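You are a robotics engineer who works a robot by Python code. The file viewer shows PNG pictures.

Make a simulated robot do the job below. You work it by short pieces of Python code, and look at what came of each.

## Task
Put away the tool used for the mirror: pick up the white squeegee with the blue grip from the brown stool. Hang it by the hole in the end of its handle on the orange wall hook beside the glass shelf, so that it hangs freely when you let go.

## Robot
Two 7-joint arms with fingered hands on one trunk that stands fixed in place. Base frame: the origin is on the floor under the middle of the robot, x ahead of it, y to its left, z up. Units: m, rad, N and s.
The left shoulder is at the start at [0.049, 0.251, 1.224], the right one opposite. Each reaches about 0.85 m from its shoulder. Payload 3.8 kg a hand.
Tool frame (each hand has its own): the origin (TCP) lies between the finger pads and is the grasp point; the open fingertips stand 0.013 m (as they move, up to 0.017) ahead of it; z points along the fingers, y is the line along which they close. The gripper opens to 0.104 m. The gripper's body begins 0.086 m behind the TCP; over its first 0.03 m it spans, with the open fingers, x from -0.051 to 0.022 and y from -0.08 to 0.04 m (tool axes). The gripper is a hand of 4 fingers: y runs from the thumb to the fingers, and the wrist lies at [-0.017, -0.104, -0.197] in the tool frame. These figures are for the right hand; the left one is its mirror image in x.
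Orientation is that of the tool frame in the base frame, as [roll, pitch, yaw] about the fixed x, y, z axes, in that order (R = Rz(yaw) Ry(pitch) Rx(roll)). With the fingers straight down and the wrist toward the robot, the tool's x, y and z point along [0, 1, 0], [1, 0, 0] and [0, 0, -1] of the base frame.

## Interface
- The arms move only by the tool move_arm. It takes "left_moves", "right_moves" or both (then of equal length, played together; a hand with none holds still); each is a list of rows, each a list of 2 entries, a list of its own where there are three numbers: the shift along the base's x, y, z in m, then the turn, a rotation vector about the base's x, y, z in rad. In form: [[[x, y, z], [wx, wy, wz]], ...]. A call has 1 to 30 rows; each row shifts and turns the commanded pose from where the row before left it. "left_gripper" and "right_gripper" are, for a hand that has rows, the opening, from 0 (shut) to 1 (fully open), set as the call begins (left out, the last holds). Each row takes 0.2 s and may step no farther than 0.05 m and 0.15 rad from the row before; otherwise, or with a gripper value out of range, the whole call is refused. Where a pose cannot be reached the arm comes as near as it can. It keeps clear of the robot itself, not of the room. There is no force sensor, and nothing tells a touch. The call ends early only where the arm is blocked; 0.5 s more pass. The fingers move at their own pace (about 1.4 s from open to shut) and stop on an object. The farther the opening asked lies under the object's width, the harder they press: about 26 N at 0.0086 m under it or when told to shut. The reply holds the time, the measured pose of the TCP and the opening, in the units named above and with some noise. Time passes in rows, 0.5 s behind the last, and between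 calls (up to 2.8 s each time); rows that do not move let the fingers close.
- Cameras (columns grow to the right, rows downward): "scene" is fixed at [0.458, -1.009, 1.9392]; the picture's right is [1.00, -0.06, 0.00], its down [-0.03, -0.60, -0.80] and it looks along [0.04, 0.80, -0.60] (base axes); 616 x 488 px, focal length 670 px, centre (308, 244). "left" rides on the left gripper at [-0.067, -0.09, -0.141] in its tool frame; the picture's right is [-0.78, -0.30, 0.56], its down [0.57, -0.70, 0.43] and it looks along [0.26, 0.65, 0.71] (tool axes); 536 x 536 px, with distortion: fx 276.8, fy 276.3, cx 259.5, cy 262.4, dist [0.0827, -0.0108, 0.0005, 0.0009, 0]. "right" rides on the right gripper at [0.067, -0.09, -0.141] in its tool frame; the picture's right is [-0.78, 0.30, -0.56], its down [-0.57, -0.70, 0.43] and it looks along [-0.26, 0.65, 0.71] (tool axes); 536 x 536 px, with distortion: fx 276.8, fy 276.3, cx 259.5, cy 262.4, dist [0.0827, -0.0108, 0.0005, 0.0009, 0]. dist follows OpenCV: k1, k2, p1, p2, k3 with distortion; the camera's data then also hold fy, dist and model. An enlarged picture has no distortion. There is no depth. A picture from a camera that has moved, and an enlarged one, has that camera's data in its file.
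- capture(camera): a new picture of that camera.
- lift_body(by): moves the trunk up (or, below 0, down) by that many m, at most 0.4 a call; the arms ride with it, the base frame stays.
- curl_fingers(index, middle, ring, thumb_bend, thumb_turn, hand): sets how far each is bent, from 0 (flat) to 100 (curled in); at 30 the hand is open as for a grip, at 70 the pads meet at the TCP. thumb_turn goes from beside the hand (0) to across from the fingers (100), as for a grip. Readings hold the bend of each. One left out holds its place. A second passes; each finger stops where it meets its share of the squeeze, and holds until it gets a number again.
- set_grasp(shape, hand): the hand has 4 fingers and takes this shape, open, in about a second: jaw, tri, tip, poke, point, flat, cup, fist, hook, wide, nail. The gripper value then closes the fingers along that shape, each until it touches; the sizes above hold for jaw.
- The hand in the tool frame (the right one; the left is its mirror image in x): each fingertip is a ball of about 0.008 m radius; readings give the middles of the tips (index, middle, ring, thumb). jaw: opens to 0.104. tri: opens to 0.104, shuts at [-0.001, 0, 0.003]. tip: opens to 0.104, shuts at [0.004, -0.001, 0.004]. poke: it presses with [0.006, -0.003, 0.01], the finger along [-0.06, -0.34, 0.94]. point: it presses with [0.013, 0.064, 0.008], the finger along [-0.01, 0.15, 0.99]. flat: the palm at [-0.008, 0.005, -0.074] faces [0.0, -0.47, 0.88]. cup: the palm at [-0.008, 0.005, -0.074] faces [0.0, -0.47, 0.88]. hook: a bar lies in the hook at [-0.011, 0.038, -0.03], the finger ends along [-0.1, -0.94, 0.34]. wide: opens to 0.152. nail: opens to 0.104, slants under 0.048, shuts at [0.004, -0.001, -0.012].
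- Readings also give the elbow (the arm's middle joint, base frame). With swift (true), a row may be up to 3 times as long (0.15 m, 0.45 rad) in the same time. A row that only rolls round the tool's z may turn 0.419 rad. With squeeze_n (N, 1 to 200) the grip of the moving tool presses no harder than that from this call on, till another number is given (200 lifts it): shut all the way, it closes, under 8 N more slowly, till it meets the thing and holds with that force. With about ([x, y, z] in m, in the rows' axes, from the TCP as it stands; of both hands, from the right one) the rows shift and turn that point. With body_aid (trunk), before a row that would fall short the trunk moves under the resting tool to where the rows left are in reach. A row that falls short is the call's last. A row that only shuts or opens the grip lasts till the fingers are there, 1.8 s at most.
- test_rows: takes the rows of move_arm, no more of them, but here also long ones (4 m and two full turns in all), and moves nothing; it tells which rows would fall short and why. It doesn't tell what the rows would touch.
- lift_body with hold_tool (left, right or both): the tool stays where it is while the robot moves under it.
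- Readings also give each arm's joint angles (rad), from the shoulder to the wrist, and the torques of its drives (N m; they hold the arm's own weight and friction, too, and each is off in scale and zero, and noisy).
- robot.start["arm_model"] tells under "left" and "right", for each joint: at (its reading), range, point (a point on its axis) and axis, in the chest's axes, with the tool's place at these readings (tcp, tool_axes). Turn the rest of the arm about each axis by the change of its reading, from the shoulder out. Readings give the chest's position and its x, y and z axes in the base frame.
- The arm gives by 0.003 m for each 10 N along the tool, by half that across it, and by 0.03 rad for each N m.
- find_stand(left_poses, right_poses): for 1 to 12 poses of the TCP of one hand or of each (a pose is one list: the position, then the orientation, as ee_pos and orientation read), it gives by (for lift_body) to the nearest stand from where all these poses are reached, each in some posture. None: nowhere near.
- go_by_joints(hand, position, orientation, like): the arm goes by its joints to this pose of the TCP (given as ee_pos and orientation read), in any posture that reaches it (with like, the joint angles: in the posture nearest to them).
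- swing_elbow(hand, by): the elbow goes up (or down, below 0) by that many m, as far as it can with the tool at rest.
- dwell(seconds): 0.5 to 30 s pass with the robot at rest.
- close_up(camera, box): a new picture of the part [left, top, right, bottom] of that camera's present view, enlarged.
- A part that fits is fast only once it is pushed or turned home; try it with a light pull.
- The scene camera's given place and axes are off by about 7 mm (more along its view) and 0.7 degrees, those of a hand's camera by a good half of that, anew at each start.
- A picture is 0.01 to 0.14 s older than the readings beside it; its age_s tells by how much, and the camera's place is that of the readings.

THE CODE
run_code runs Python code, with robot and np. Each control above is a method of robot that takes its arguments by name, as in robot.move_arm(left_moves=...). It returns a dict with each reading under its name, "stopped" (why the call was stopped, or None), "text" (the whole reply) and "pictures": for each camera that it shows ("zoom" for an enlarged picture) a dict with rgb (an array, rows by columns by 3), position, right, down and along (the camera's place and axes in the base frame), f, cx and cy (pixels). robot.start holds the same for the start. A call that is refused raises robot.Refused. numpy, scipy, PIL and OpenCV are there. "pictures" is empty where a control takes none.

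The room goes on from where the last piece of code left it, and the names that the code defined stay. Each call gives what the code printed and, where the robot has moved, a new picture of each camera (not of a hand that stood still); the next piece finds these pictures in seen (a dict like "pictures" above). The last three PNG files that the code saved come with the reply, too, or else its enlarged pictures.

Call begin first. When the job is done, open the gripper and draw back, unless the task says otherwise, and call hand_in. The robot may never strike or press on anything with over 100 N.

Request:
begin()

```text
The code runs in /workdir/runs/start0.
time_s: 0.0
left_ee_pos: [0.3921, 0.4514, 1.2668]
left_orientation: [-3.14, 0.001, 1.571]
left_gripper_width: 0.1034
left_shape: jaw
left_bend: [30.0, 30.0, 30.0, 30.0, 98.0]
left_fingertips: [[-0.0126, 0.0585, 0.003], [0.0107, 0.0607, 0.0035], [0.0356, 0.0591, 0.0005], [-0.0005, -0.0597, 0.0013]]
left_joint angles: [0.353, 1.758, 0.408, 1.936, 1.744, -1.538, 0.433]
left_joint torques: [8.3, 13.57, 5.33, -1.35, -0.16, 0.5, -0.06]
left_elbow: [0.0542, 0.5646, 1.3]
right_ee_pos: [0.4309, 0.0303, 1.2334]
right_orientation: [-3.139, 0.002, 1.57]
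right_gripper_width: 0.1036
right_shape: jaw
right_bend: [30.0, 30.0, 30.0, 30.0, 98.0]
right_fingertips: [[0.0119, 0.0592, 0.0031], [-0.0111, 0.0602, 0.0034], [-0.0357, 0.0595, -0.0004], [-0.0006, -0.0605, 0.0007]]
right_joint angles: [2.037, 0.173, -1.297, 1.803, -1.773, 1.845, -1.576]
right_joint torques: [14.87, 2.36, 7.4, -2.06, -0.74, 0.13, -0.27]
right_elbow: [0.3449, -0.2793, 1.3538]
trunk travel left (down, up): [-0.375, 0.381]
chest position: [0.0323, 0.0018, 1.2244]
chest axes: [[0.9969, 0.0003, -0.0791], [-0.0004, 1.0, -0.0015], [0.0791, 0.0016, 0.9969]]
at 0 s; pictures: scene, right, left
```

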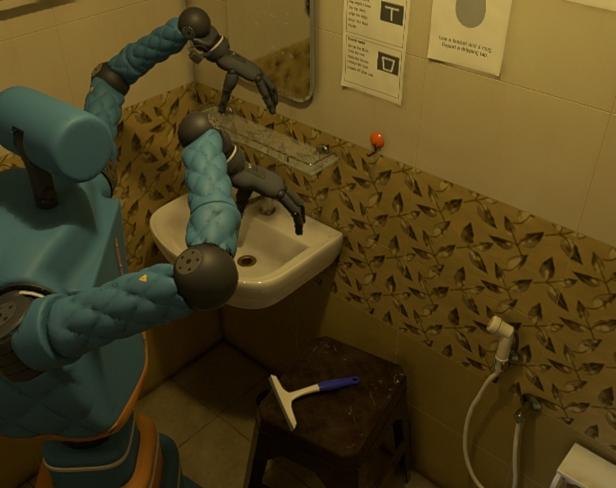

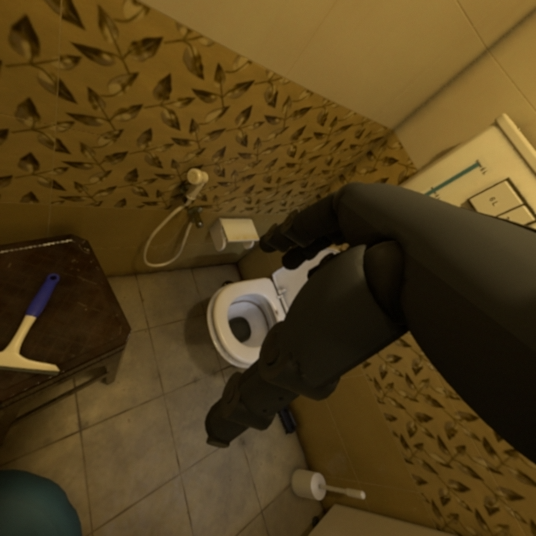

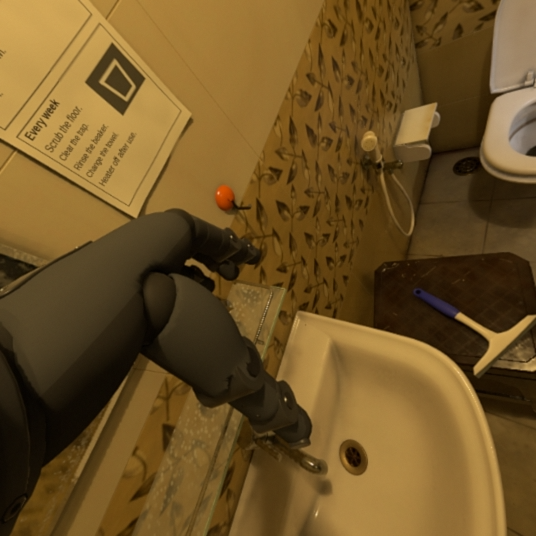

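```python
import numpy as np, cv2
from PIL import Image
print(robot.start.keys())
for k,v in robot.start['pictures'].items():
    print(k,{a:b for a,b in v.items() if a!='rgb'})
print(robot.start['arm_model'])
r1=robot.close_up(camera='scene',box=[345,115,415,175])
r2=robot.close_up(camera='scene',box=[255,345,385,445])
r3=robot.close_up(camera='left',box=[190,160,280,250])
for r in (r1,r2,r3):
    print({a:b for a,b in r['pictures']['zoom'].items() if a!='rgb'}, r['pictures']['zoom']['rgb'].shape)
```

```text
dict_keys(['stopped', 'text', 'time_s', 'left_ee_pos', 'left_orientation', 'left_gripper_width', 'left_shape', 'left_bend', 'left_fingertips', 'left_joint angles', 'left_joint torques', 'left_elbow', 'right_ee_pos', 'right_orientation', 'right_gripper_width', 'right_shape', 'right_bend', 'right_fingertips', 'right_joint angles', 'right_joint torques', 'right_elbow', 'trunk travel left (down, up)', 'chest position', 'chest axes', 'pictures', 'arm_model'])
scene {'position': array([ 0.458 , -1.009 ,  1.9392]), 'right': array([ 0.9984, -0.056 ,  0.    ]), 'down': array([-0.0338, -0.6017, -0.798 ]), 'along': array([ 0.0447,  0.7967, -0.6027]), 'f': 670.4, 'cx': 308.0, 'cy': 244.0, 'age_s': 0.086}
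right {'position': array([0.3416, 0.0942, 1.3731]), 'right': array([ 0.2977, -0.7746,  0.558 ]), 'down': array([-0.7018, -0.5738, -0.4222]), 'along': array([ 0.6473, -0.266 , -0.7144]), 'f': 276.8, 'cx': 259.5, 'cy': 262.4, 'fy': 276.3, 'dist': array([ 0.0827, -0.0108,  0.0005,  0.0009,  0.    ]), 'model': 'radial', 'age_s': 0.083}
left {'position': array([0.301 , 0.3844, 1.4091]), 'right': array([-0.2955, -0.7766, -0.5563]), 'down': array([-0.7029,  0.5712, -0.424 ]), 'along': array([ 0.647 ,  0.2657, -0.7147]), 'f': 276.8, 'cx': 259.5, 'cy': 262.4, 'fy': 276.3, 'dist': array([ 0.0827, -0.0108,  0.0005,  0.0009,  0.    ]), 'model': 'radial', 'age_s': 0.086}
{'left': {'at': [0.35325, 1.75772, 0.40806, 1.93557, 1.74393, -1.53798, 0.43267], 'range': [[-1.15192, 2.96706], [-0.40143, 2.56563], [-2.56563, 2.56563], [0.03491, 2.51327], [-2.86234, 2.86234], [-2.00713, 2.00713], [-3.00197, 3.00197]], 'point': [[0.0167, 0.1797, 0.001], [0.0167, 0.2488, 0.0011], [0.0104, 0.3438, 0.0181], [0.0172, 0.5632, 0.078], [0.0897, 0.5496, 0.1451], [0.2314, 0.4645, 0.2619], [0.2679, 0.4646, 0.2208]], 'axis': [[0.0001, -1.0, -0.0015], [0.9373, -0.0004, 0.3484], [0.0649, -0.9823, -0.1758], [0.6861, 0.1718, -0.7069], [-0.7001, 0.4203, -0.5773], [-0.3132, -0.9073, -0.2807], [-0.6644, -0.0019, 0.7474]], 'slides': [False, False, False, False, False, False, False], 'tcp': [0.3514, 0.4482, 0.0744], 'tool_axes': [[-0.0002, 1.0, 0.0023], [0.9967, 0.0, 0.0808], [0.0808, 0.0023, -0.9967]]}, 'right': {'at': [2.0361, 0.17331, -1.29626, 1.80275, -1.77413, 1.84534, -1.57568], 'range': [[-1.15192, 2.96706], [-0.40143, 2.56563], [-2.56563, 2.56563], [0.03491, 2.51327], [-2.86234, 2.86234], [-2.00713, 2.00713], [-3.00197, 3.00197]], 'point': [[0.0167, -0.1835, 0.0004], [0.0167, -0.2525, 0.0003], [0.1018, -0.2693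, 0.0432], [0.3009, -0.2803, 0.1529], [0.3095, -0.1872, 0.1876], [0.2737, 0.0075, 0.2296], [0.3102, 0.0076, 0.1885]], 'axis': [[0.0001, -1.0, -0.0015], [0.4511, 0.0014, -0.8925], [0.8791, -0.1731, 0.444], [-0.4759, -0.2684, 0.8376], [-0.177, 0.962, 0.2077], [-0.7477, 0.0057, -0.664], [0.664, 0.0018, -0.7477]], 'slides': [False, False, False, False, False, False, False], 'tcp': [0.3936, 0.0247, 0.0421], 'tool_axes': [[-0.0005, 1.0, 0.0019], [0.9968, 0.0003, 0.0803], [0.0803, 0.002, -0.9968]]}}
{'position': array([ 0.458 , -1.009 ,  1.9392]), 'right': array([ 0.9984, -0.056 ,  0.    ]), 'down': array([-0.0338, -0.6017, -0.798 ]), 'along': array([ 0.0447,  0.7967, -0.6027]), 'f': 5452.5, 'cx': -277.6, 'cy': 1049.2, 'age_s': 0.086} (488, 616, 3)
{'position': array([ 0.458 , -1.009 ,  1.9392]), 'right': array([ 0.9984, -0.056 ,  0.    ]), 'down': array([-0.0338, -0.6017, -0.798 ]), 'along': array([ 0.0447,  0.7967, -0.6027]), 'f': 3176.6, 'cx': 251.1, 'cy': -471.5, 'age_s': 0.086} (488, 616, 3)
{'position': array([0.301 , 0.3844, 1.4091]), 'right': array([-0.2955, -0.7766, -0.5563]), 'down': array([-0.7029,  0.5712, -0.424 ]), 'along': array([ 0.647 ,  0.2657, -0.7147]), 'f': 1655.2, 'cx': 413.5, 'cy': 608.5, 'age_s': 0.086} (536, 536, 3)
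at 0 s; pictures: 002_zoom.png, 003_zoom.png, 004_zoom.png
```

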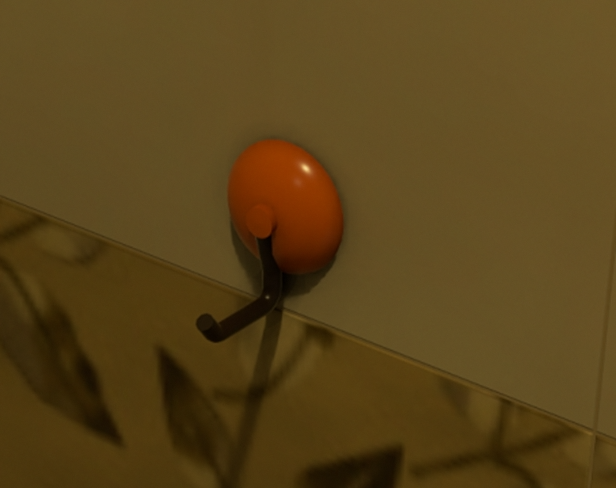

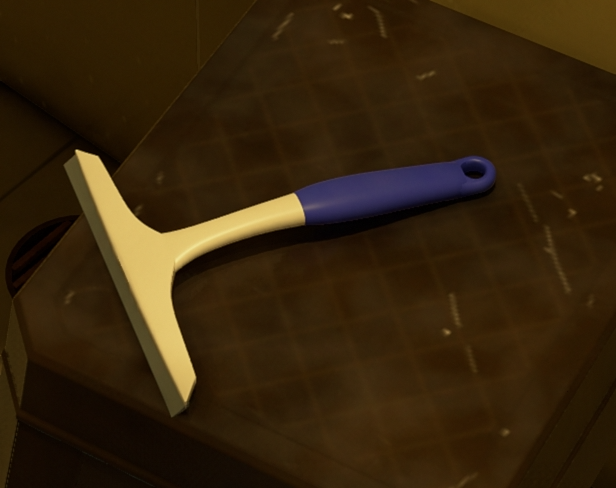

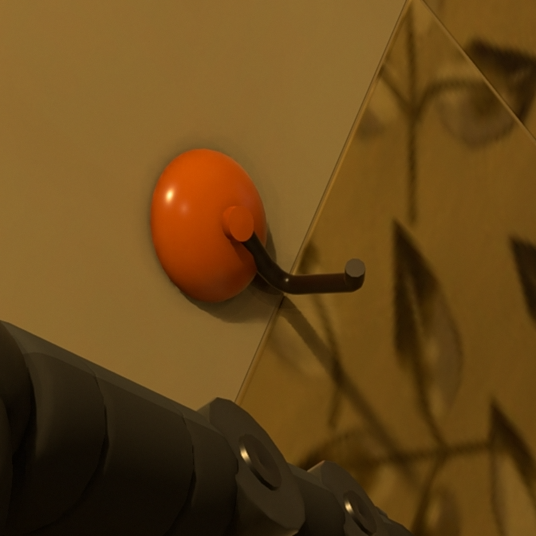

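```python
from scipy.spatial.transform import Rotation as Rot
np.set_printoptions(precision=4,suppress=True)
def ray(p,u,v):
    if 'dist' in p and p.get('dist') is not None and np.any(np.array(p['dist'])!=0):
        K=np.array([[p['f'],0,p['cx']],[0,p.get('fy',p['f']),p['cy']],[0,0,1]])
        x,y=cv2.undistortPoints(np.array([[[u,v]]],float),K,np.array(p['dist'],float))[0,0]
    else:
        x=(u-p['cx'])/p['f']; y=(v-p['cy'])/p.get('fy',p['f'])
    d=x*np.array(p['right'])+y*np.array(p['down'])+np.array(p['along'])
    return np.array(p['position'],float),d/np.linalg.norm(d)
def proj(p,X):
    X=np.atleast_2d(X)-np.array(p['position'])
    c=np.stack([X@p['right'],X@p['down'],X@p['along']],1)
    K=np.array([[p['f'],0,p['cx']],[0,p.get('fy',p['f']),p['cy']],[0,0,1]])
    d=np.array(p['dist'],float) if p.get('dist') is not None else np.zeros(5)
    return cv2.projectPoints(c,np.zeros(3),np.zeros(3),K,d)[0][:,0]
def tri(*rays):
    A=np.zeros((3,3));b=np.zeros(3)
    for o,d in rays:
        M=np.eye(3)-np.outer(d,d);A+=M;b+=M@o
    X=np.linalg.solve(A,b)
    return X,[float(np.round(np.linalg.norm(np.cross(X-o,d)),4)) for o,d in rays]
def onz(r,z):
    o,d=r; return o+d*(z-o[2])/d[2]
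Z1=r1['pictures']['zoom'];Z2=r2['pictures']['zoom'];Z3=r3['pictures']['zoom']
for n,a,b in [('tip',(205,321),(355,268)),('stub',(259,220),(237,220)),('bend',(273,298),(287,284)),('bend2',(214,334),(354,284))]:
    print(n,tri(ray(Z1,*a),ray(Z3,*b)))
r4=robot.close_up(camera='left',box=[400,260,536,396]);Z4=r4['pictures']['zoom']
r5=robot.close_up(camera='right',box=[0,255,130,385]);Z5=r5['pictures']['zoom']
r6=robot.close_up(camera='scene',box=[230,310,440,488]);Z6=r6['pictures']['zoom']
```

```text
tip (array([0.6939, 0.4689, 1.1043]), [0.006, 0.006])
stub (array([0.7117, 0.487 , 1.1306]), [0.0071, 0.0071])
bend (array([0.7185, 0.4932, 1.0979]), [0.0057, 0.0057])
bend2 (array([0.6977, 0.4735, 1.097 ]), [0.006, 0.006])
at 0 s; pictures: 005_zoom.png, 006_zoom.png, 007_zoom.png
```

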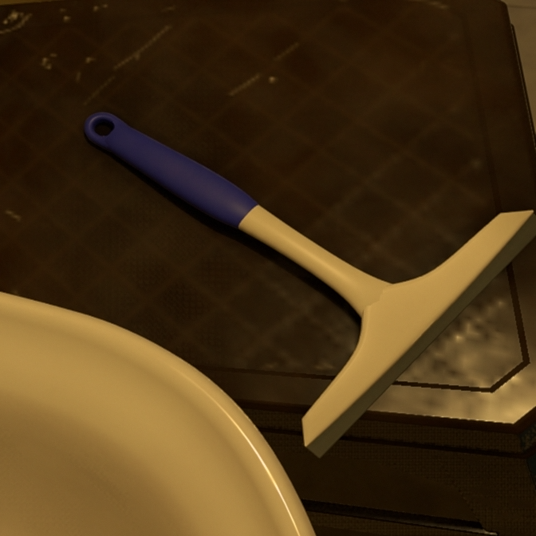

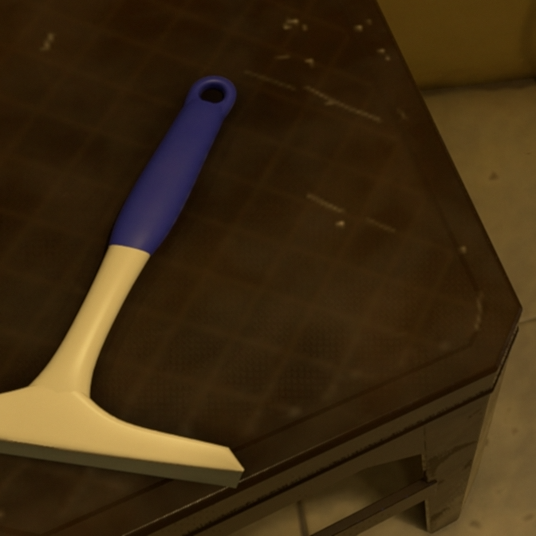

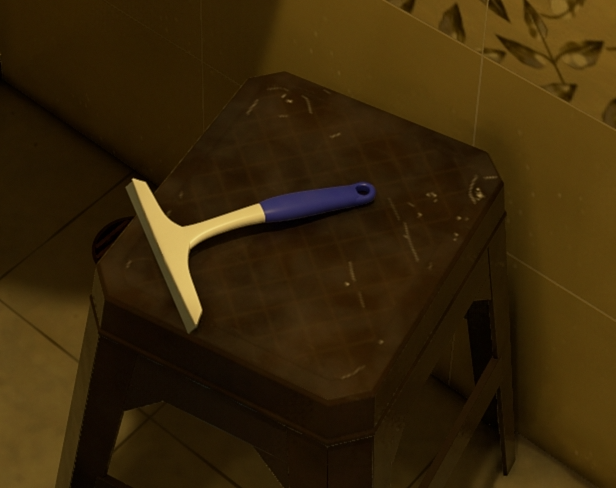

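```python
P={}
for n,a,b,c in [('hole',(476,170),(102,126),(212,93)),('joint',(301,207),(250,215),(131,248)),('neck',(170,250),(375,296),(62,391)),('bladeR',(184,403),(531,212),(243,470)),('bladeL',(77,151),(306,444),None),('scr',(446,332),(272,80),(341,223))]:
    rs=[ray(Z2,*a),ray(Z4,*b)]+([ray(Z5,*c)] if c else [])
    P[n]=tri(*rs)[0]
    print(n,tri(*rs), tri(*rs[1:]) if c else '')
S=robot.start['pictures']
# stool corners
for uv in [(250,77),(285,72),(487,152),(503,183),(376,395),(330,402),(105,300),(96,265)]:
    print(uv,onz(ray(Z6,*uv),P['scr'][2]))
```

```text
hole (array([0.6646, 0.2949, 0.4589]), [0.0046, 0.0065, 0.0097]) (array([0.6457, 0.293 , 0.5056]), [0.002, 0.002])
joint (array([0.5533, 0.2597, 0.4726]), [0.0061, 0.0066, 0.0097]) (array([0.5391, 0.2594, 0.5186]), [0.0013, 0.0013])
neck (array([0.4728, 0.2342, 0.4685]), [0.0071, 0.0055, 0.0102]) (array([0.463 , 0.235 , 0.5088]), [0.0034, 0.0034])
bladeR (array([0.4774, 0.1292, 0.4604]), [0.0064, 0.0046, 0.0082]) (array([0.4688, 0.1333, 0.4936]), [0.0026, 0.0026])
bladeL (array([0.4219, 0.3205, 0.4581]), [0.0037, 0.0037]) 
scr (array([0.6344, 0.1798, 0.4492]), [0.0043, 0.0052, 0.0073]) (array([0.6203, 0.1825, 0.4858]), [0.0013, 0.0013])
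(250, 77) [0.5594 0.475  0.4492]
(285, 72) [0.5997 0.4807 0.4492]
(487, 152) [0.809  0.3469 0.4492]
(503, 183) [0.8187 0.3021 0.4492]
(376, 395) [0.6524 0.0461 0.4492]
(330, 402) [0.608  0.0408 0.4492]
(105, 300) [0.3952 0.172  0.4492]
(96, 265) [0.386  0.2165 0.4492]
at 0 s; pictures: none, as the robot has not moved
```

```python
import time
sc=S['scene'];lf=S['left']
for n,a,b in [('drain',(246,260),(353,456)),('sinkcorner',(342,235),(298,312)),('shelfR front',(312,173),(287,290)),('shelfR back',(338,158),(236,283)),('poster br',(401,104),(192,114)),('poster bl',(342,86),(136,217)),('spray',(497,324),(370,141))]:
    print(n,tri(ray(sc,*a),ray(lf,*b)))
for uv in [(342,235),(335,262),(300,285),(270,303),(245,305),(215,295),(160,245),(150,220)]:
    print(uv,onz(ray(sc,*uv),0.8))
for uv in [(298,312),(380,330),(430,345),(465,375),(490,430),(505,530)]:
    print(uv,onz(ray(lf,*uv),0.8))
def rpy(R): return Rot.from_matrix(R).as_euler('xyz')
def frame(x,z):
    z=np.array(z,float);z/=np.linalg.norm(z);x=np.array(x,float);x-=z*(x@z);x/=np.linalg.norm(x)
    return np.stack([x,np.cross(z,x),z],1)
h=np.array([0.95,0.3,0]);g=np.array([0.595,0.275,0.465])
nw=np.array([0.58,0.81,0])
for hand in ('left','right'):
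  for s in (1,-1):
    p1=[list(g),list(rpy(frame(s*h,[0,0,-1])))]
    p2=[[0.70,0.475,1.03],list(rpy(frame([0,0,s],nw)))]
    for nm,p in (('pick',p1),('hang',p2)):
        try:
            r=robot.find_stand(**{hand+'_poses':[p[0]+p[1]]})
            print(hand,s,nm,r['text'])
        except Exception as e: print(hand,s,nm,'ERR',e)
```

```text
drain (array([0.3549, 0.6472, 0.6313]), [0.0012, 0.0012])
sinkcorner (array([0.6496, 0.5736, 0.7734]), [0.0033, 0.0033])
shelfR front (array([0.5538, 0.4978, 1.0322]), [0.0011, 0.0011])
shelfR back (array([0.6321, 0.5844, 1.0288]), [0.0049, 0.0049])
poster br (array([0.7617, 0.4468, 1.251 ]), [0.0055, 0.0055])
poster bl (array([0.6343, 0.5741, 1.2486]), [0.0102, 0.0102])
spray (array([0.986 , 0.1541, 0.7938]), [0.0007, 0.0007])
(342, 235) [0.6423 0.5342 0.8   ]
(335, 262) [0.6113 0.4116 0.8   ]
(300, 285) [0.5117 0.3209 0.8   ]
(270, 303) [0.4328 0.2555 0.8   ]
(245, 305) [0.3699 0.2515 0.8   ]
(215, 295) [0.2925 0.2938 0.8   ]
(160, 245) [0.1264 0.5156 0.8   ]
(150, 220) [0.0822 0.6408 0.8   ]
(298, 312) [0.6384 0.5672 0.8   ]
(380, 330) [0.5048 0.4257 0.8   ]
(430, 345) [0.4411 0.3681 0.8   ]
(465, 375) [0.3805 0.3551 0.8   ]
(490, 430) [0.3092 0.378  0.8   ]
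(505, 530) [0.2175 0.441  0.8   ]
solution.py:74: UserWarning: Gimbal lock detected. Setting third angle to zero since it is not possible to uniquely determine all angles.
left 1 pick by: -0.3
left 1 hang by: 0.0
left -1 pick by: -0.3
left -1 hang by: -0.3
right 1 pick by: None
right 1 hang by: None
right -1 pick by: None
right -1 hang by: None
at 0 s; pictures: scene
```

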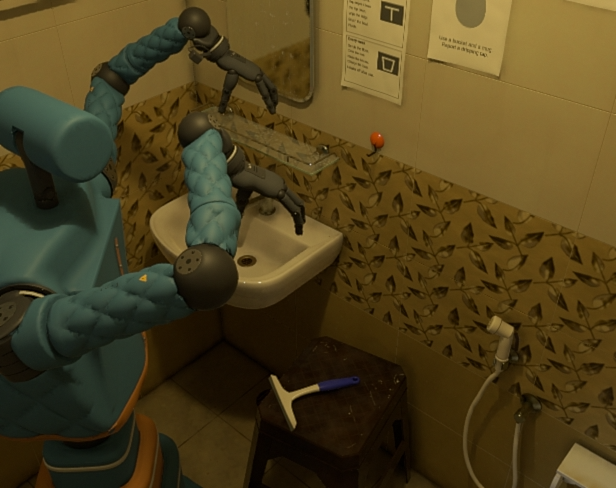

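```python
import warnings; warnings.filterwarnings('ignore')
last=robot.start
def Rof(r,hand): return Rot.from_euler('xyz',r[hand+'_orientation']).as_matrix()
def pose(hand,r=None):
    r=r or last
    return np.array(r[hand+'_ee_pos'],float),Rof(r,hand)
def upd(r):
    global last
    if 'left_ee_pos' in r: last=r
    return r
def rows_between(p0,R0,p1,R1,ds=0.04,da=0.12):
    dp=np.array(p1)-p0; w=Rot.from_matrix(R1@R0.T).as_rotvec()
    n=max(1,int(np.ceil(max(np.linalg.norm(dp)/ds,np.linalg.norm(w)/da))))
    return [[list(map(float,dp/n)),list(map(float,w/n))] for _ in range(n)]
def status(hand='left'):
    r=last
    print(hand,'pos',r[hand+'_ee_pos'],'rpy',r[hand+'_orientation'],'w',r[hand+'_gripper_width'],'elbow',r[hand+'_elbow'],'q',r[hand+'_joint angles'],'stopped',r.get('stopped'))
def goto(hand,p,R=None,ds=0.04,da=0.12,test=False,**kw):
    p0,R0=pose(hand)
    if R is None:R=R0
    rows=rows_between(p0,R0,p,R,ds,da)
    if test:
        t=robot.test_rows(**{hand+'_moves':rows[:30]});print(t['text']);return t
    for i in range(0,len(rows),30):
        r=upd(robot.move_arm(**{hand+'_moves':rows[i:i+30]},**kw))
        if r['stopped']: print('STOPPED',r['stopped']);break
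    status(hand);return r
def Rz(a): return Rot.from_euler('z',a,degrees=True).as_matrix()
def Rax(ax,a):
    ax=np.array(ax,float);return Rot.from_rotvec(ax/np.linalg.norm(ax)*np.radians(a)).as_matrix()
views=[]
def snap(cam,tiles=True):
    r=robot.capture(camera=cam);p=r['pictures'][cam]
    v={'cam':cam,'pic':p,'read':last}
    if tiles:
        H,W=p['rgb'].shape[:2];v['tiles']=[]
        for b in ([0,0,W//2,H//2],[W//2,0,W,H//2],[0,H//2,W//2,H],[W//2,H//2,W,H]):
            v['tiles'].append(robot.close_up(camera=cam,box=b)['pictures']['zoom'])
    views.append(v);return v
r=robot.capture(camera='left');print(r.keys(), r['text'])
snap('left');snap('right');snap('scene')
p0,R0=pose('right')
goto('right',[0.45,-0.2,1.2],Rz(60)@R0,test=True)
```

```text
dict_keys(['stopped', 'text', 'taken', 'pictures']) taken
right hand would fall short: row 9 (row 9: joint 7 at its end (1 is at the shoulder); short by 0.016 m and 0.087 rad; another posture of the arm reaches the last pose; with body_aid the robot looks for a place from which the rows are in reach)
right fingertips at the last pose, as now bent (base frame): [[0.468, -0.146, 1.198], [0.488, -0.157, 1.197], [0.508, -0.17, 1.201], [0.419, -0.255, 1.2]]
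at 0 s; pictures: scene, 030_zoom.png, 031_zoom.png, 032_zoom.png
```

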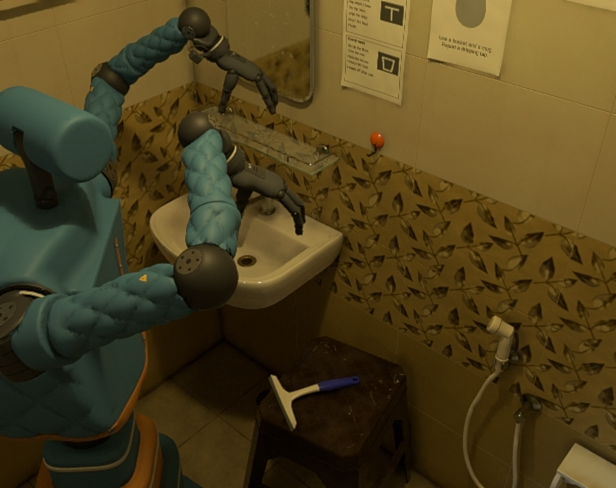

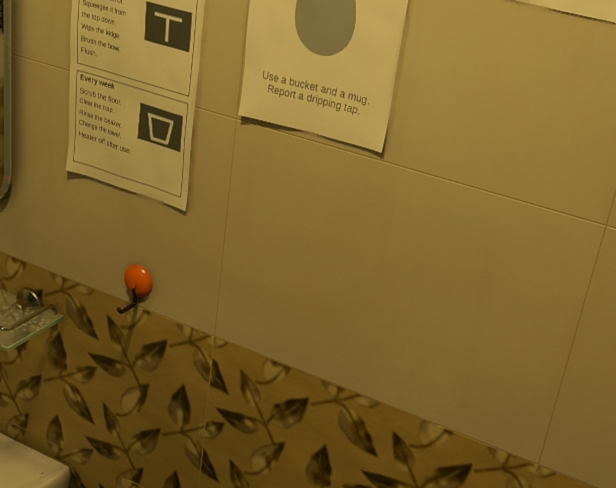

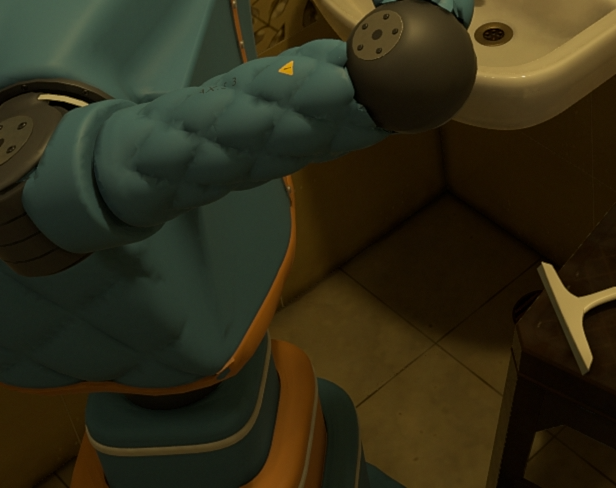

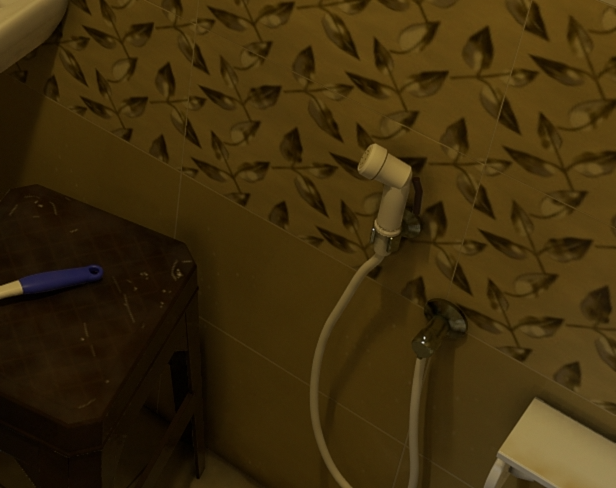

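```python
AM=robot.start['arm_model']
def chest(r=None):
    r=r or last
    return np.array(r['chest position']),np.array(r['chest axes']).T
def fk(hand,q,ch=None):
    m=AM[hand];c,C=ch or chest()
    R=np.eye(3);t=np.zeros(3);pts=[]
    for i in range(7):
        a=np.array(m['axis'][i]);a=a/np.linalg.norm(a);p=np.array(m['point'][i])
        pts.append(c+C@(R@p+t))
        Ri=Rot.from_rotvec(a*(q[i]-m['at'][i])).as_matrix()
        t=t+R@(p-Ri@p);R=R@Ri
    return c+C@(R@np.array(m['tcp'])+t), C@R@np.array(m['tool_axes']).T, np.array(pts)
from scipy.optimize import least_squares
def ik(hand,p,R,q0,ch=None,elbow=None,we=0.02):
    rg=np.array(AM[hand]['range']);q0=np.clip(q0,rg[:,0]+0.021,rg[:,1]-0.021)
    def f(q):
        pp,RR,pts=fk(hand,q,ch)
        e=[pp-p,0.3*Rot.from_matrix(RR@R.T).as_rotvec(),0.001*(q-q0)]
        if elbow is not None:e.append(we*(pts[3]-elbow))
        return np.concatenate(e)
    s=least_squares(f,q0,bounds=(rg[:,0]+0.02,rg[:,1]-0.02))
    return s.x,np.linalg.norm(s.fun[:6])
for hnd in('left','right'):
    print(fk(hnd,last[hnd+'_joint angles']))
p0,R0=pose('right')
goto('right',[0.45,-0.2,1.2],Rz(40)@R0,test=True)
goto('right',[0.45,-0.2,1.2],Rz(40)@R0)
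snap('right');
print(last['chest position'],last['chest axes'])
```

```text
(array([0.3883, 0.4501, 1.27  ]), array([[-0.0004,  1.    ,  0.0013],
       [ 1.    ,  0.0004,  0.001 ],
       [ 0.0011,  0.0013, -1.    ]]), array([[0.049 , 0.1815, 1.2238],
       [0.0489, 0.2506, 1.2238],
       [0.044 , 0.3456, 1.2411],
       [0.0554, 0.5651, 1.3   ],
       [0.133 , 0.5516, 1.3612],
       [0.2835, 0.4666, 1.4664],
       [0.3167, 0.4667, 1.4226]]))
(array([0.4277, 0.0268, 1.2351]), array([[-0.0017,  1.0001,  0.001 ],
       [ 1.    ,  0.0017, -0.0006],
       [-0.0006,  0.001 , -1.0001]]), array([[ 0.0491, -0.1817,  1.2238],
       [ 0.0491, -0.2507,  1.2238],
       [ 0.1373, -0.2674,  1.2599],
       [ 0.3444, -0.2781,  1.3537],
       [ 0.3556, -0.1849,  1.3874],
       [ 0.3231,  0.0099,  1.4316],
       [ 0.3562,  0.01  ,  1.3877]]))
every row is in reach
right fingertips at the last pose, as now bent (base frame): [[0.486, -0.156, 1.198], [0.502, -0.173, 1.197], [0.517, -0.192, 1.201], [0.403, -0.242, 1.2]]
right pos [0.4494, -0.2004, 1.201] rpy [-3.141, 0.0, 2.27] w 0.104 elbow [0.2409, -0.5085, 1.2595] q [1.747, 1.002, -1.096, 2.047, -1.503, 1.436, -2.751] stopped None
[0.0318, 0.0014, 1.2259] [[0.997, -0.0001, -0.0776], [0.0001, 1.0, -0.0005], [0.0776, 0.0005, 0.997]]
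at 2 s; pictures: scene, right, 039_zoom.png, 040_zoom.png, 041_zoom.png
```

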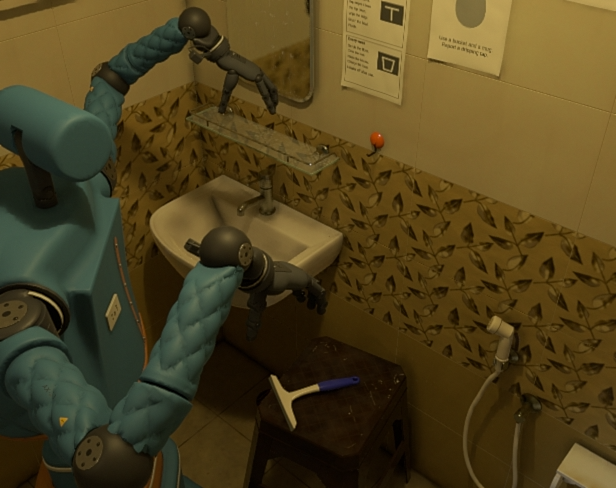

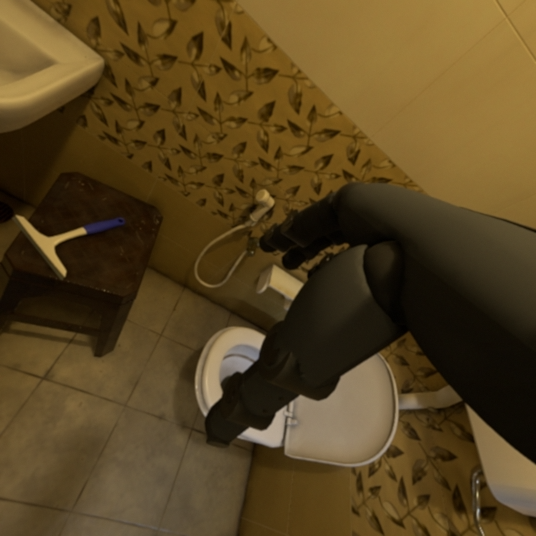

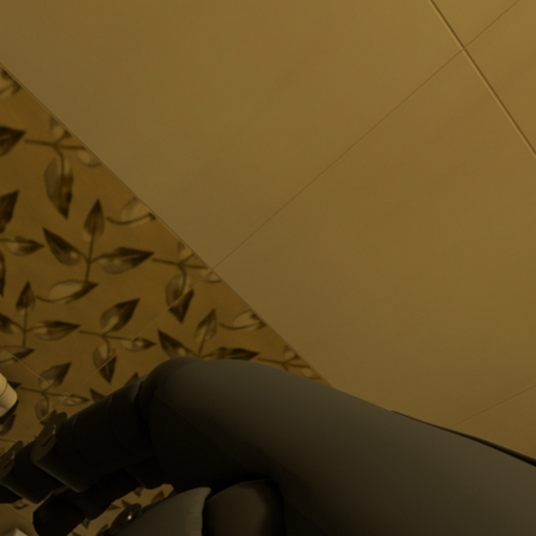

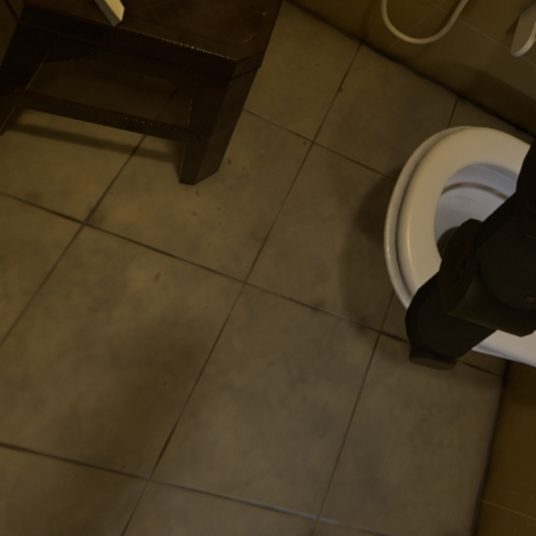

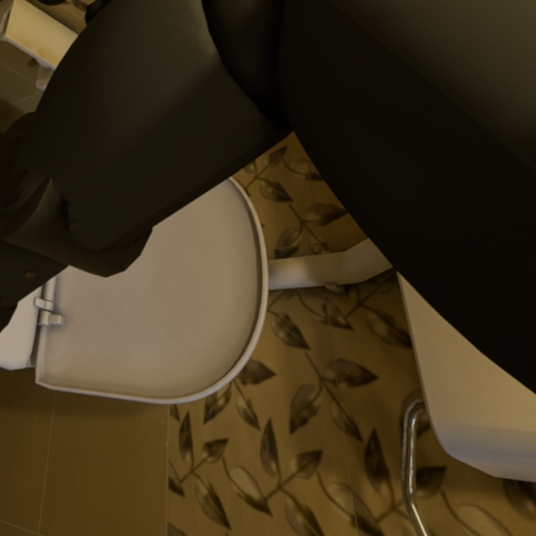

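```python
def save(name,*ims,scale=1):
    ims=[i['rgb'] if isinstance(i,dict) else i for i in ims]
    H=max(i.shape[0] for i in ims)
    out=np.concatenate([np.pad(i,((0,H-i.shape[0]),(0,0),(0,0))) for i in ims],1)
    Image.fromarray(out.astype(np.uint8)).save(name)
def zoom_at(cam,X,half=None,p=None):
    p=p or robot.capture(camera=cam)['pictures'][cam]
    u,v=proj(p,X)[0];H,W=p['rgb'].shape[:2]
    hw=half or W/12;hh=hw*H/W
    u=np.clip(u,hw,W-hw);v=np.clip(v,hh,H-hh)
    return robot.close_up(camera=cam,box=[int(round(u-hw)),int(round(v-hh)),int(round(u+hw)),int(round(v+hh))])['pictures']['zoom']
Rd=frame([0,1,0],[0,0,-1])
HK=np.array([0.708,0.483,1.105])
snap('scene')
L=[]
for p,R in [([0.47,0.33,1.25],Rz(25)@Rd),([0.56,0.27,1.18],Rz(60)@Rd),([0.56,0.18,1.12],Rz(100)@Rd)]:
    t=goto('left',p,R,test=True)
    if 'every row' not in t['text']:break
    goto('left',p,R)
    v=snap('left');v['hook']=zoom_at('left',HK,p=v['pic']);L.append(v)
save('a.png',*[v['pic'] for v in L]);save('b.png',*[v['hook'] for v in L])
```

```text
every row is in reach
left fingertips at the last pose, as now bent (base frame): [[0.526, 0.343, 1.248], [0.517, 0.365, 1.247], [0.507, 0.386, 1.252], [0.413, 0.304, 1.25]]
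left pos [0.4697, 0.329, 1.251] rpy [3.139, -0.001, 2.005] w 0.1038 elbow [0.1139, 0.4677, 1.457] q [-0.098, 2.361, 0.527, 1.984, 1.77, -1.21, 1.239] stopped None
every row is in reach
left fingertips at the last pose, as now bent (base frame): [[0.598, 0.316, 1.177], [0.578, 0.328, 1.177], [0.557, 0.34, 1.181], [0.528, 0.218, 1.18]]
left pos [0.5578, 0.2701, 1.1796] rpy [3.14, -0.008, 2.618] w 0.1038 elbow [0.2877, 0.408, 1.3832] q [-0.859, 2.555, 1.141, 1.628, 1.484, -1.749, 1.918] stopped None
left hand would fall short: row 1, 2, 3, 4, 5, 6 (row 1: joint 1, 2, 6 at its end (1 is at the shoulder); short by 0.003 m and 0.017 rad; another posture of the arm reaches the last pose; with body_aid the robot looks for a place from which the rows are in reach)
left fingertips at the last pose, as now bent (base frame): [[0.562, 0.241, 1.118], [0.539, 0.238, 1.117], [0.515, 0.233, 1.121], [0.571, 0.121, 1.12]]
at 6 s; pictures: scene, left, a.png, b.png
```

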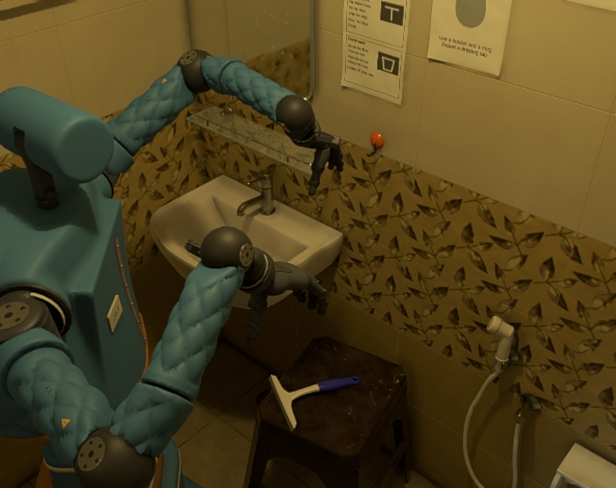

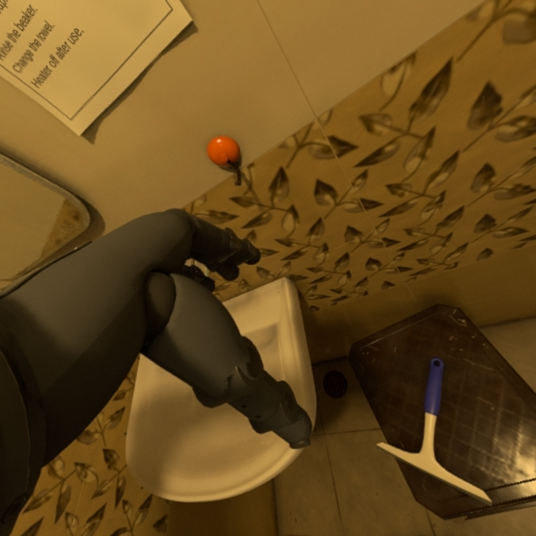

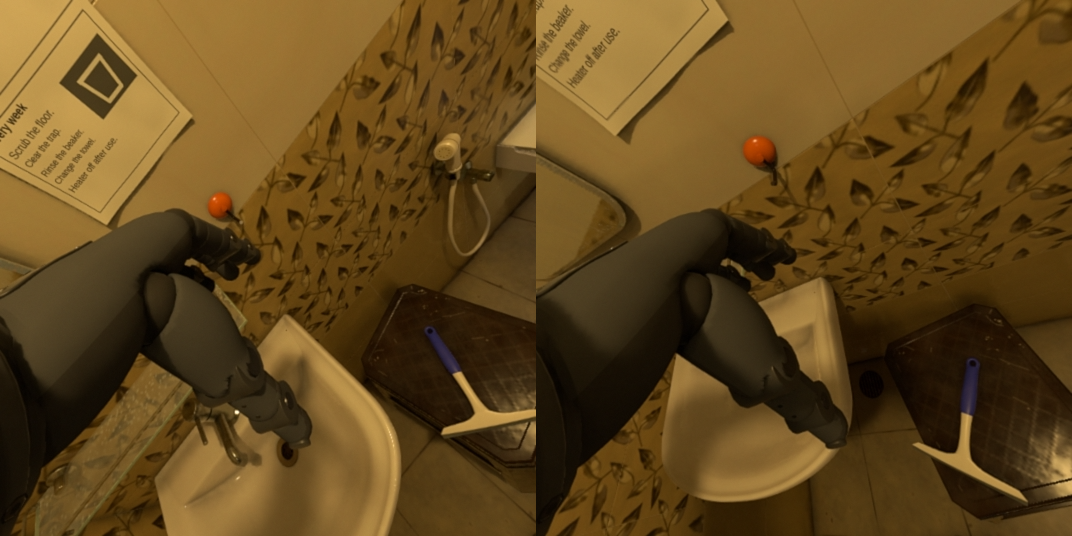

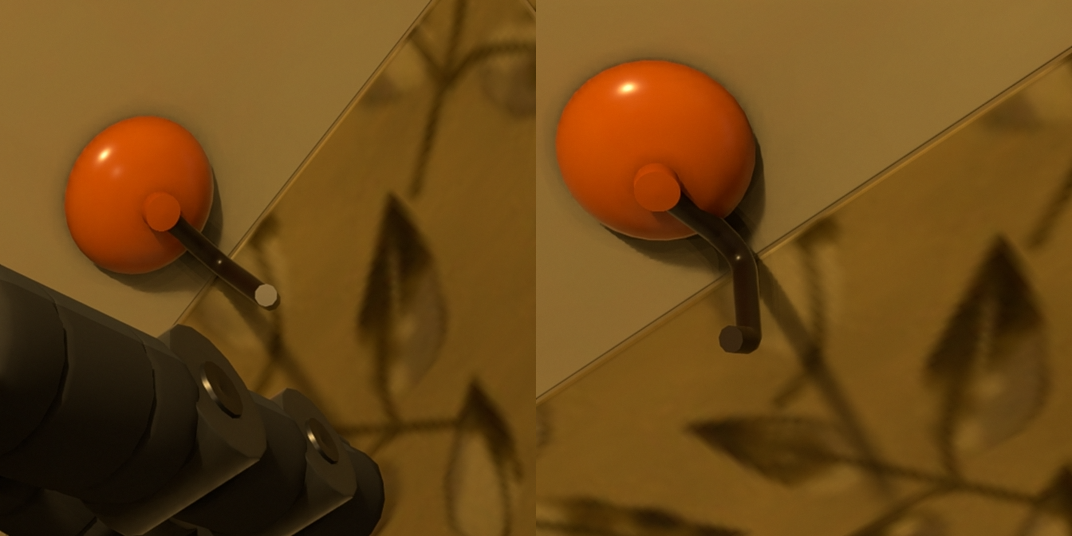

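```python
rng=np.random.default_rng(0)
def sols(hand,p,R,ch=None,n=40):
    rg=np.array(AM[hand]['range']);out=[]
    for i in range(n):
        q0=rng.uniform(rg[:,0]+0.1,rg[:,1]-0.1)
        q,e=ik(hand,np.array(p),R,q0,ch)
        if e<0.002:
            m=np.min(np.minimum(q-rg[:,0],rg[:,1]-q))
            out.append((m,q,fk(hand,q,ch)[2][3]))
    out.sort(key=lambda a:-a[0]);return out
nw=np.array([0.7071,0.7071,0]);tw=np.array([0.7071,-0.7071,0]);up=np.array([0,0,1.])
Rh=frame([0,0,-1],nw);Rp=frame(-h,[0,0,-1])
for nm,p,R in [('hover',[0.52,0.22,1.1],Rz(100)@Rd),('prehang',[0.62,0.40,1.05],Rh),('hang',[0.70,0.475,1.04],Rh)]:
    print(nm)
    for m,q,e in sols('left',p,R)[:10]: print(round(m,2),q.round(2),e.round(2))
for dz in (0,):
    print(robot.find_stand(left_poses=[[0.70,0.475,1.04]+list(rpy(Rh))])['text'])
    print(robot.find_stand(left_poses=[[0.60,0.275,0.47]+list(rpy(Rp))])['text'])
```

```text
hover
0.2 [ 2.3   0.23 -2.36  1.49  1.99 -1.7   2.61] [0.31 0.3  1.4 ]
0.12 [ 2.15  0.35 -2.1   1.49 -1.34  1.88 -0.46] [0.33 0.33 1.36]
0.02 [ 2.06  0.39 -1.96  1.49 -1.43  1.99 -0.44] [0.34 0.35 1.34]
0.02 [ 2.06  0.39 -1.96  1.49 -1.43  1.99 -0.44] [0.34 0.35 1.34]
0.02 [ 2.06  0.39 -1.96  1.49 -1.43  1.99 -0.44] [0.34 0.35 1.34]
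0.02 [ 2.06  0.39 -1.96  1.49  1.71 -1.99  2.7 ] [0.34 0.35 1.34]
0.02 [ 2.06  0.39 -1.96  1.49  1.71 -1.99  2.7 ] [0.34 0.35 1.34]
0.02 [ 2.06  0.39 -1.96  1.49  1.71 -1.99  2.7 ] [0.34 0.35 1.34]
0.02 [ 2.06  0.39 -1.96  1.49  1.71 -1.99  2.7 ] [0.34 0.35 1.34]
0.02 [ 2.06  0.39 -1.96  1.49 -1.43  1.99 -0.44] [0.34 0.35 1.34]
prehang
0.29 [ 0.71 -0.11 -0.03  1.21  1.51  1.51 -0.27] [0.26 0.21 0.98]
0.27 [ 0.71 -0.14  0.    1.21  1.48  1.48 -0.27] [0.26 0.2  0.98]
0.21 [ 0.71 -0.19  0.08  1.21  1.4   1.43 -0.26] [0.26 0.19 0.99]
0.19 [ 0.71 -0.21  0.12  1.21  1.37  1.4  -0.26] [0.26 0.18 0.99]
0.16 [ 0.79  0.19 -0.53  1.21  2.    1.84 -0.21] [0.28 0.3  1.  ]
0.13 [ 0.71 -0.14  0.01  1.21 -1.67 -1.48  2.87] [0.26 0.2  0.98]
0.12 [ 0.71 -0.17  0.05  1.21 -1.71 -1.45  2.88] [0.26 0.2  0.98]
0.12 [ 0.71 -0.19  0.08  1.21 -1.74 -1.43  2.88] [0.26 0.19 0.99]
0.12 [ 0.73  0.04 -0.28  1.21 -1.39 -1.68  2.88] [0.27 0.25 0.99]
0.12 [ 0.72 -0.28  0.23  1.21  1.26  1.33 -0.24] [0.26 0.17 0.99]
hang
0.36 [ 1.13 -0.02  0.23  0.4   1.34  1.36  0.13] [0.34 0.25 1.09]
0.36 [ 1.13  0.06 -0.21  0.39  1.77  1.45  0.13] [0.34 0.26 1.09]
0.36 [ 1.14  0.08 -0.3   0.39  1.86  1.47  0.14] [0.34 0.26 1.09]
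0.36 [ 1.13 -0.02  0.24  0.39  1.32  1.36  0.13] [0.34 0.25 1.09]
0.36 [ 1.14 -0.05  0.36  0.39  1.2   1.34  0.14] [0.34 0.24 1.09]
0.31 [ 1.17 -0.09  0.65  0.39  0.91  1.29  0.17] [0.35 0.24 1.1 ]
0.3 [ 1.17 -0.1   0.67  0.4   0.88  1.28  0.17] [0.35 0.24 1.1 ]
0.29 [ 1.19 -0.11  0.81  0.39  0.75  1.26  0.19] [0.35 0.23 1.1 ]
0.27 [ 1.2  -0.13  0.92  0.39  0.63  1.25  0.21] [0.35 0.23 1.1 ]
0.27 [ 1.44  0.16 -2.29  0.39  0.66 -1.58 -2.68] [0.36 0.28 1.14]
by: -0.3
by: -0.3
at 6 s; pictures: scene
```

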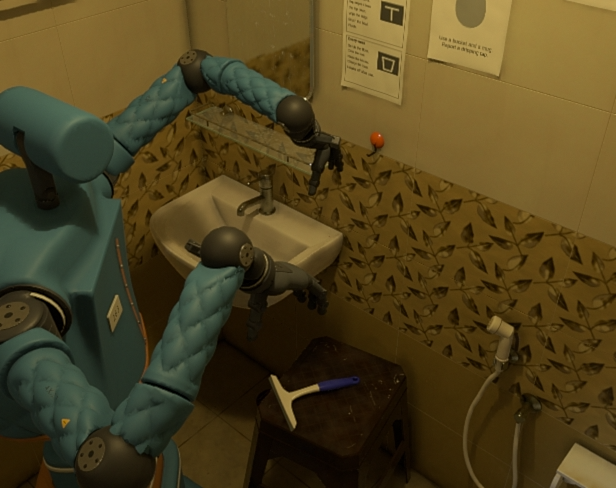

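```python
t=goto('left',[0.46,0.22,1.22],Rz(30)@Rd,test=True)
goto('left',[0.46,0.22,1.22],Rz(30)@Rd)
v=snap('left');v['hook']=zoom_at('left',HK,p=v['pic'])
CH={0:chest()}
r=upd(robot.lift_body(by=-0.15));print(r['text']);CH[-0.15]=chest()
v2=snap('left')
save('a.png',v['pic'],v['hook'],v2['pic'])
```

```text
every row is in reach
left fingertips at the last pose, as now bent (base frame): [[0.517, 0.24, 1.218], [0.506, 0.26, 1.217], [0.494, 0.281, 1.221], [0.408, 0.19, 1.22]]
left pos [0.4597, 0.2201, 1.2194] rpy [-3.141, 0.005, 2.097] w 0.1038 elbow [0.2287, 0.4536, 1.3994] q [-0.688, 2.375, 1.279, 2.059, 1.562, -1.667, 1.705] stopped None
time_s: 9.6
left_ee_pos: [0.4602, 0.219, 1.0726]
left_orientation: [-3.138, 0.006, 2.1]
left_gripper_width: 0.1038
left_shape: jaw
left_bend: [30.0, 30.0, 30.0, 30.0, 98.0]
left_fingertips: [[-0.0126, 0.0585, 0.003], [0.0107, 0.0607, 0.0035], [0.0356, 0.0591, 0.0005], [-0.0005, -0.0597, 0.0013]]
left_joint angles: [-0.031, 2.552, 0.756, 2.192, 1.85, -1.279, 1.709]
left_joint torques: [10.81, 4.3, 2.81, -3.83, -0.53, 0.06, -0.09]
left_elbow: [0.1794, 0.4119, 1.3372]
right_ee_pos: [0.4474, -0.204, 1.0516]
right_orientation: [3.139, -0.002, 2.268]
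right_gripper_width: 0.104
right_shape: jaw
right_bend: [30.0, 30.0, 30.0, 30.0, 98.0]
right_fingertips: [[0.0119, 0.0592, 0.0031], [-0.0111, 0.0602, 0.0034], [-0.035, 0.0598, -0.0002], [-0.0006, -0.0605, 0.0007]]
right_joint angles: [1.616, 0.958, -0.7, 2.201, -1.527, 1.66, -2.639]
right_joint torques: [10.98, 2.07, 5.78, -1.58, -0.36, -0.59, -0.3]
right_elbow: [0.297, -0.5025, 1.063]
trunk travel left (down, up): [-0.225, 0.531]
chest position: [0.0775, -0.0006, 1.0736]
chest axes: [[0.9797, 0.0001, -0.2004], [0.0, 1.0, 0.0004], [0.2004, -0.0004, 0.9797]]
at 10 s; pictures: scene, right, left, a.png
```

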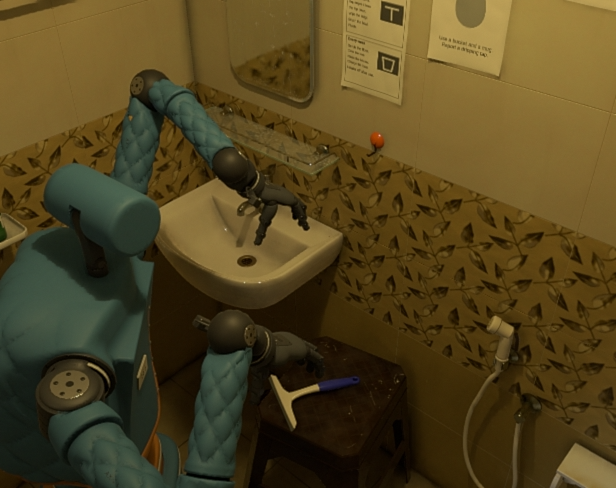

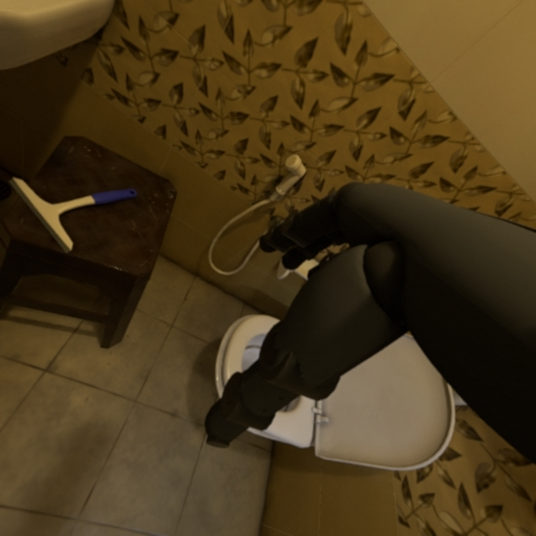

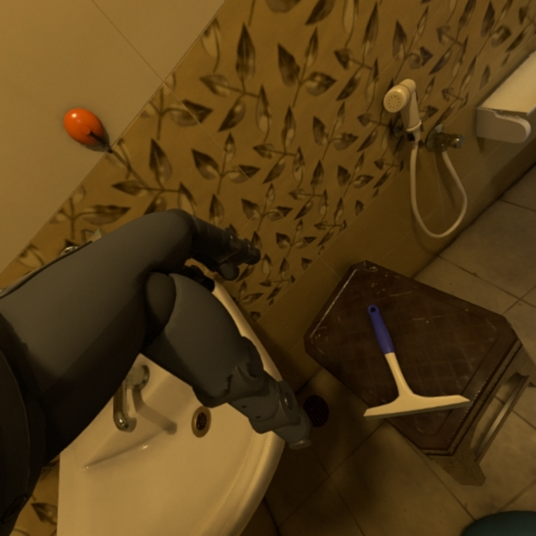

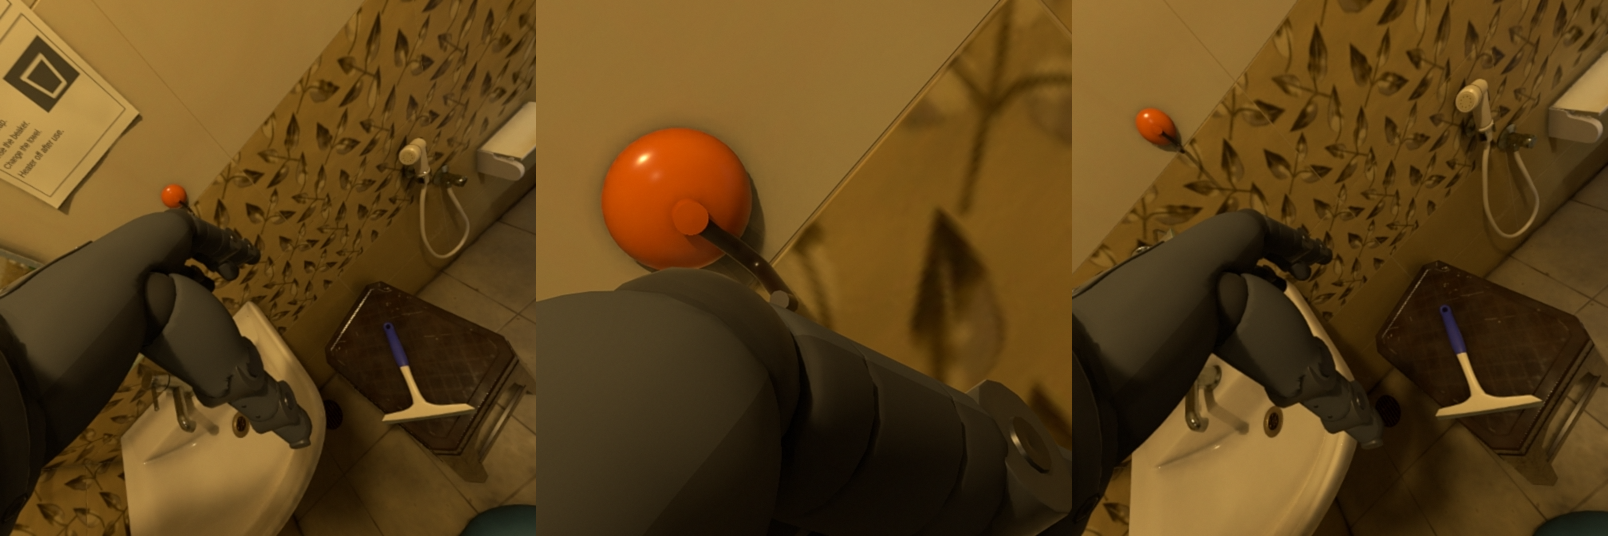

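```python
views[-1]['hook']=zoom_at('left',HK,p=views[-1]['pic'])
def chg(dz):
    a=0.078+(-dz)/0.15*0.124; 
    return np.array([0.032+(-dz)/0.15*0.046,0,1.225+dz]),Rot.from_euler('y',a).as_matrix()
def family(hand,p,R,ch):
    ss=sols(hand,p,R,ch,n=50)
    ss=[s for s in ss if s[1][5]>0]
    ss.sort(key=lambda s:s[1][2]);prev=None
    for m,q,e in ss:
        if prev is None or abs(q[2]-prev)>0.25: print(' ',round(m,2),q.round(2),e.round(2));prev=q[2]
for nm,p,R,dz in [('pick',[0.605,0.278,0.47],Rp,-0.33),('hover',[0.605,0.25,0.62],Rp,-0.33),('high',[0.6,0.2,0.9],Rp,-0.15),('hang',[0.70,0.475,1.04],Rh,-0.15)]:
    print(nm);family('left',p,R,chg(dz))
save('a.png',views[-1]['hook'])
```

```text
pick
  0.02 [ 1.99  0.22 -2.55  1.32 -1.38  1.3  -0.27] [0.47 0.3  0.89]
  0.43 [ 1.8   0.4  -2.13  1.32 -1.72  1.57 -0.27] [0.45 0.35 0.84]
  0.25 [ 1.61  0.47 -1.81  1.32 -1.97  1.76 -0.32] [0.43 0.37 0.79]
  0.02 [ 1.33  0.47 -1.32  1.31 -2.35  1.99 -0.48] [0.4  0.37 0.73]
  0.02 [ 0.84 -0.16 -0.03  1.31  2.35  1.99 -1.42] [0.33 0.2  0.62]
  0.02 [ 0.87 -0.38  0.29  1.31  2.01  1.79 -1.56] [0.32 0.14 0.64]
hover
  0.2 [ 2.07  0.45 -2.03  1.53 -1.56  1.81 -0.24] [0.45 0.37 0.92]
  0.02 [ 1.9   0.51 -1.77  1.53 -1.73  1.99 -0.25] [0.45 0.38 0.88]
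high
  0.02 [ 2.31  0.03 -2.55  1.21 -0.96  1.61 -0.55] [0.38 0.24 1.22]
  0.02 [ 2.02  0.26 -1.93  1.21 -1.49  1.99 -0.42] [0.41 0.3  1.14]
hang
  0.07 [ 2.03  0.5  -2.26  1.22 -2.53  1.94  0.45] [0.38 0.38 1.13]
  0.02 [ 1.42  0.55 -1.09  1.22  2.69  1.99 -0.17] [0.37 0.4  0.99]
  0.11 [ 1.29  0.47 -0.81  1.22  2.43  1.9  -0.31] [0.37 0.38 0.95]
  0.33 [ 1.14  0.25 -0.36  1.22  2.01  1.68 -0.48] [0.36 0.32 0.91]
  0.46 [ 1.1   0.06 -0.05  1.22  1.72  1.48 -0.54] [0.36 0.27 0.9 ]
  0.27 [ 1.12 -0.13  0.25  1.22  1.43  1.27 -0.54] [0.37 0.21 0.9 ]
  0.02 [ 1.25 -0.38  0.72  1.22  0.96  0.98 -0.42] [0.37 0.15 0.94]
  0.02 [ 2.15 -0.33  2.55  1.22 -1.11  1.06  0.66] [0.39 0.16 1.17]
at 10 s; pictures: a.png
```

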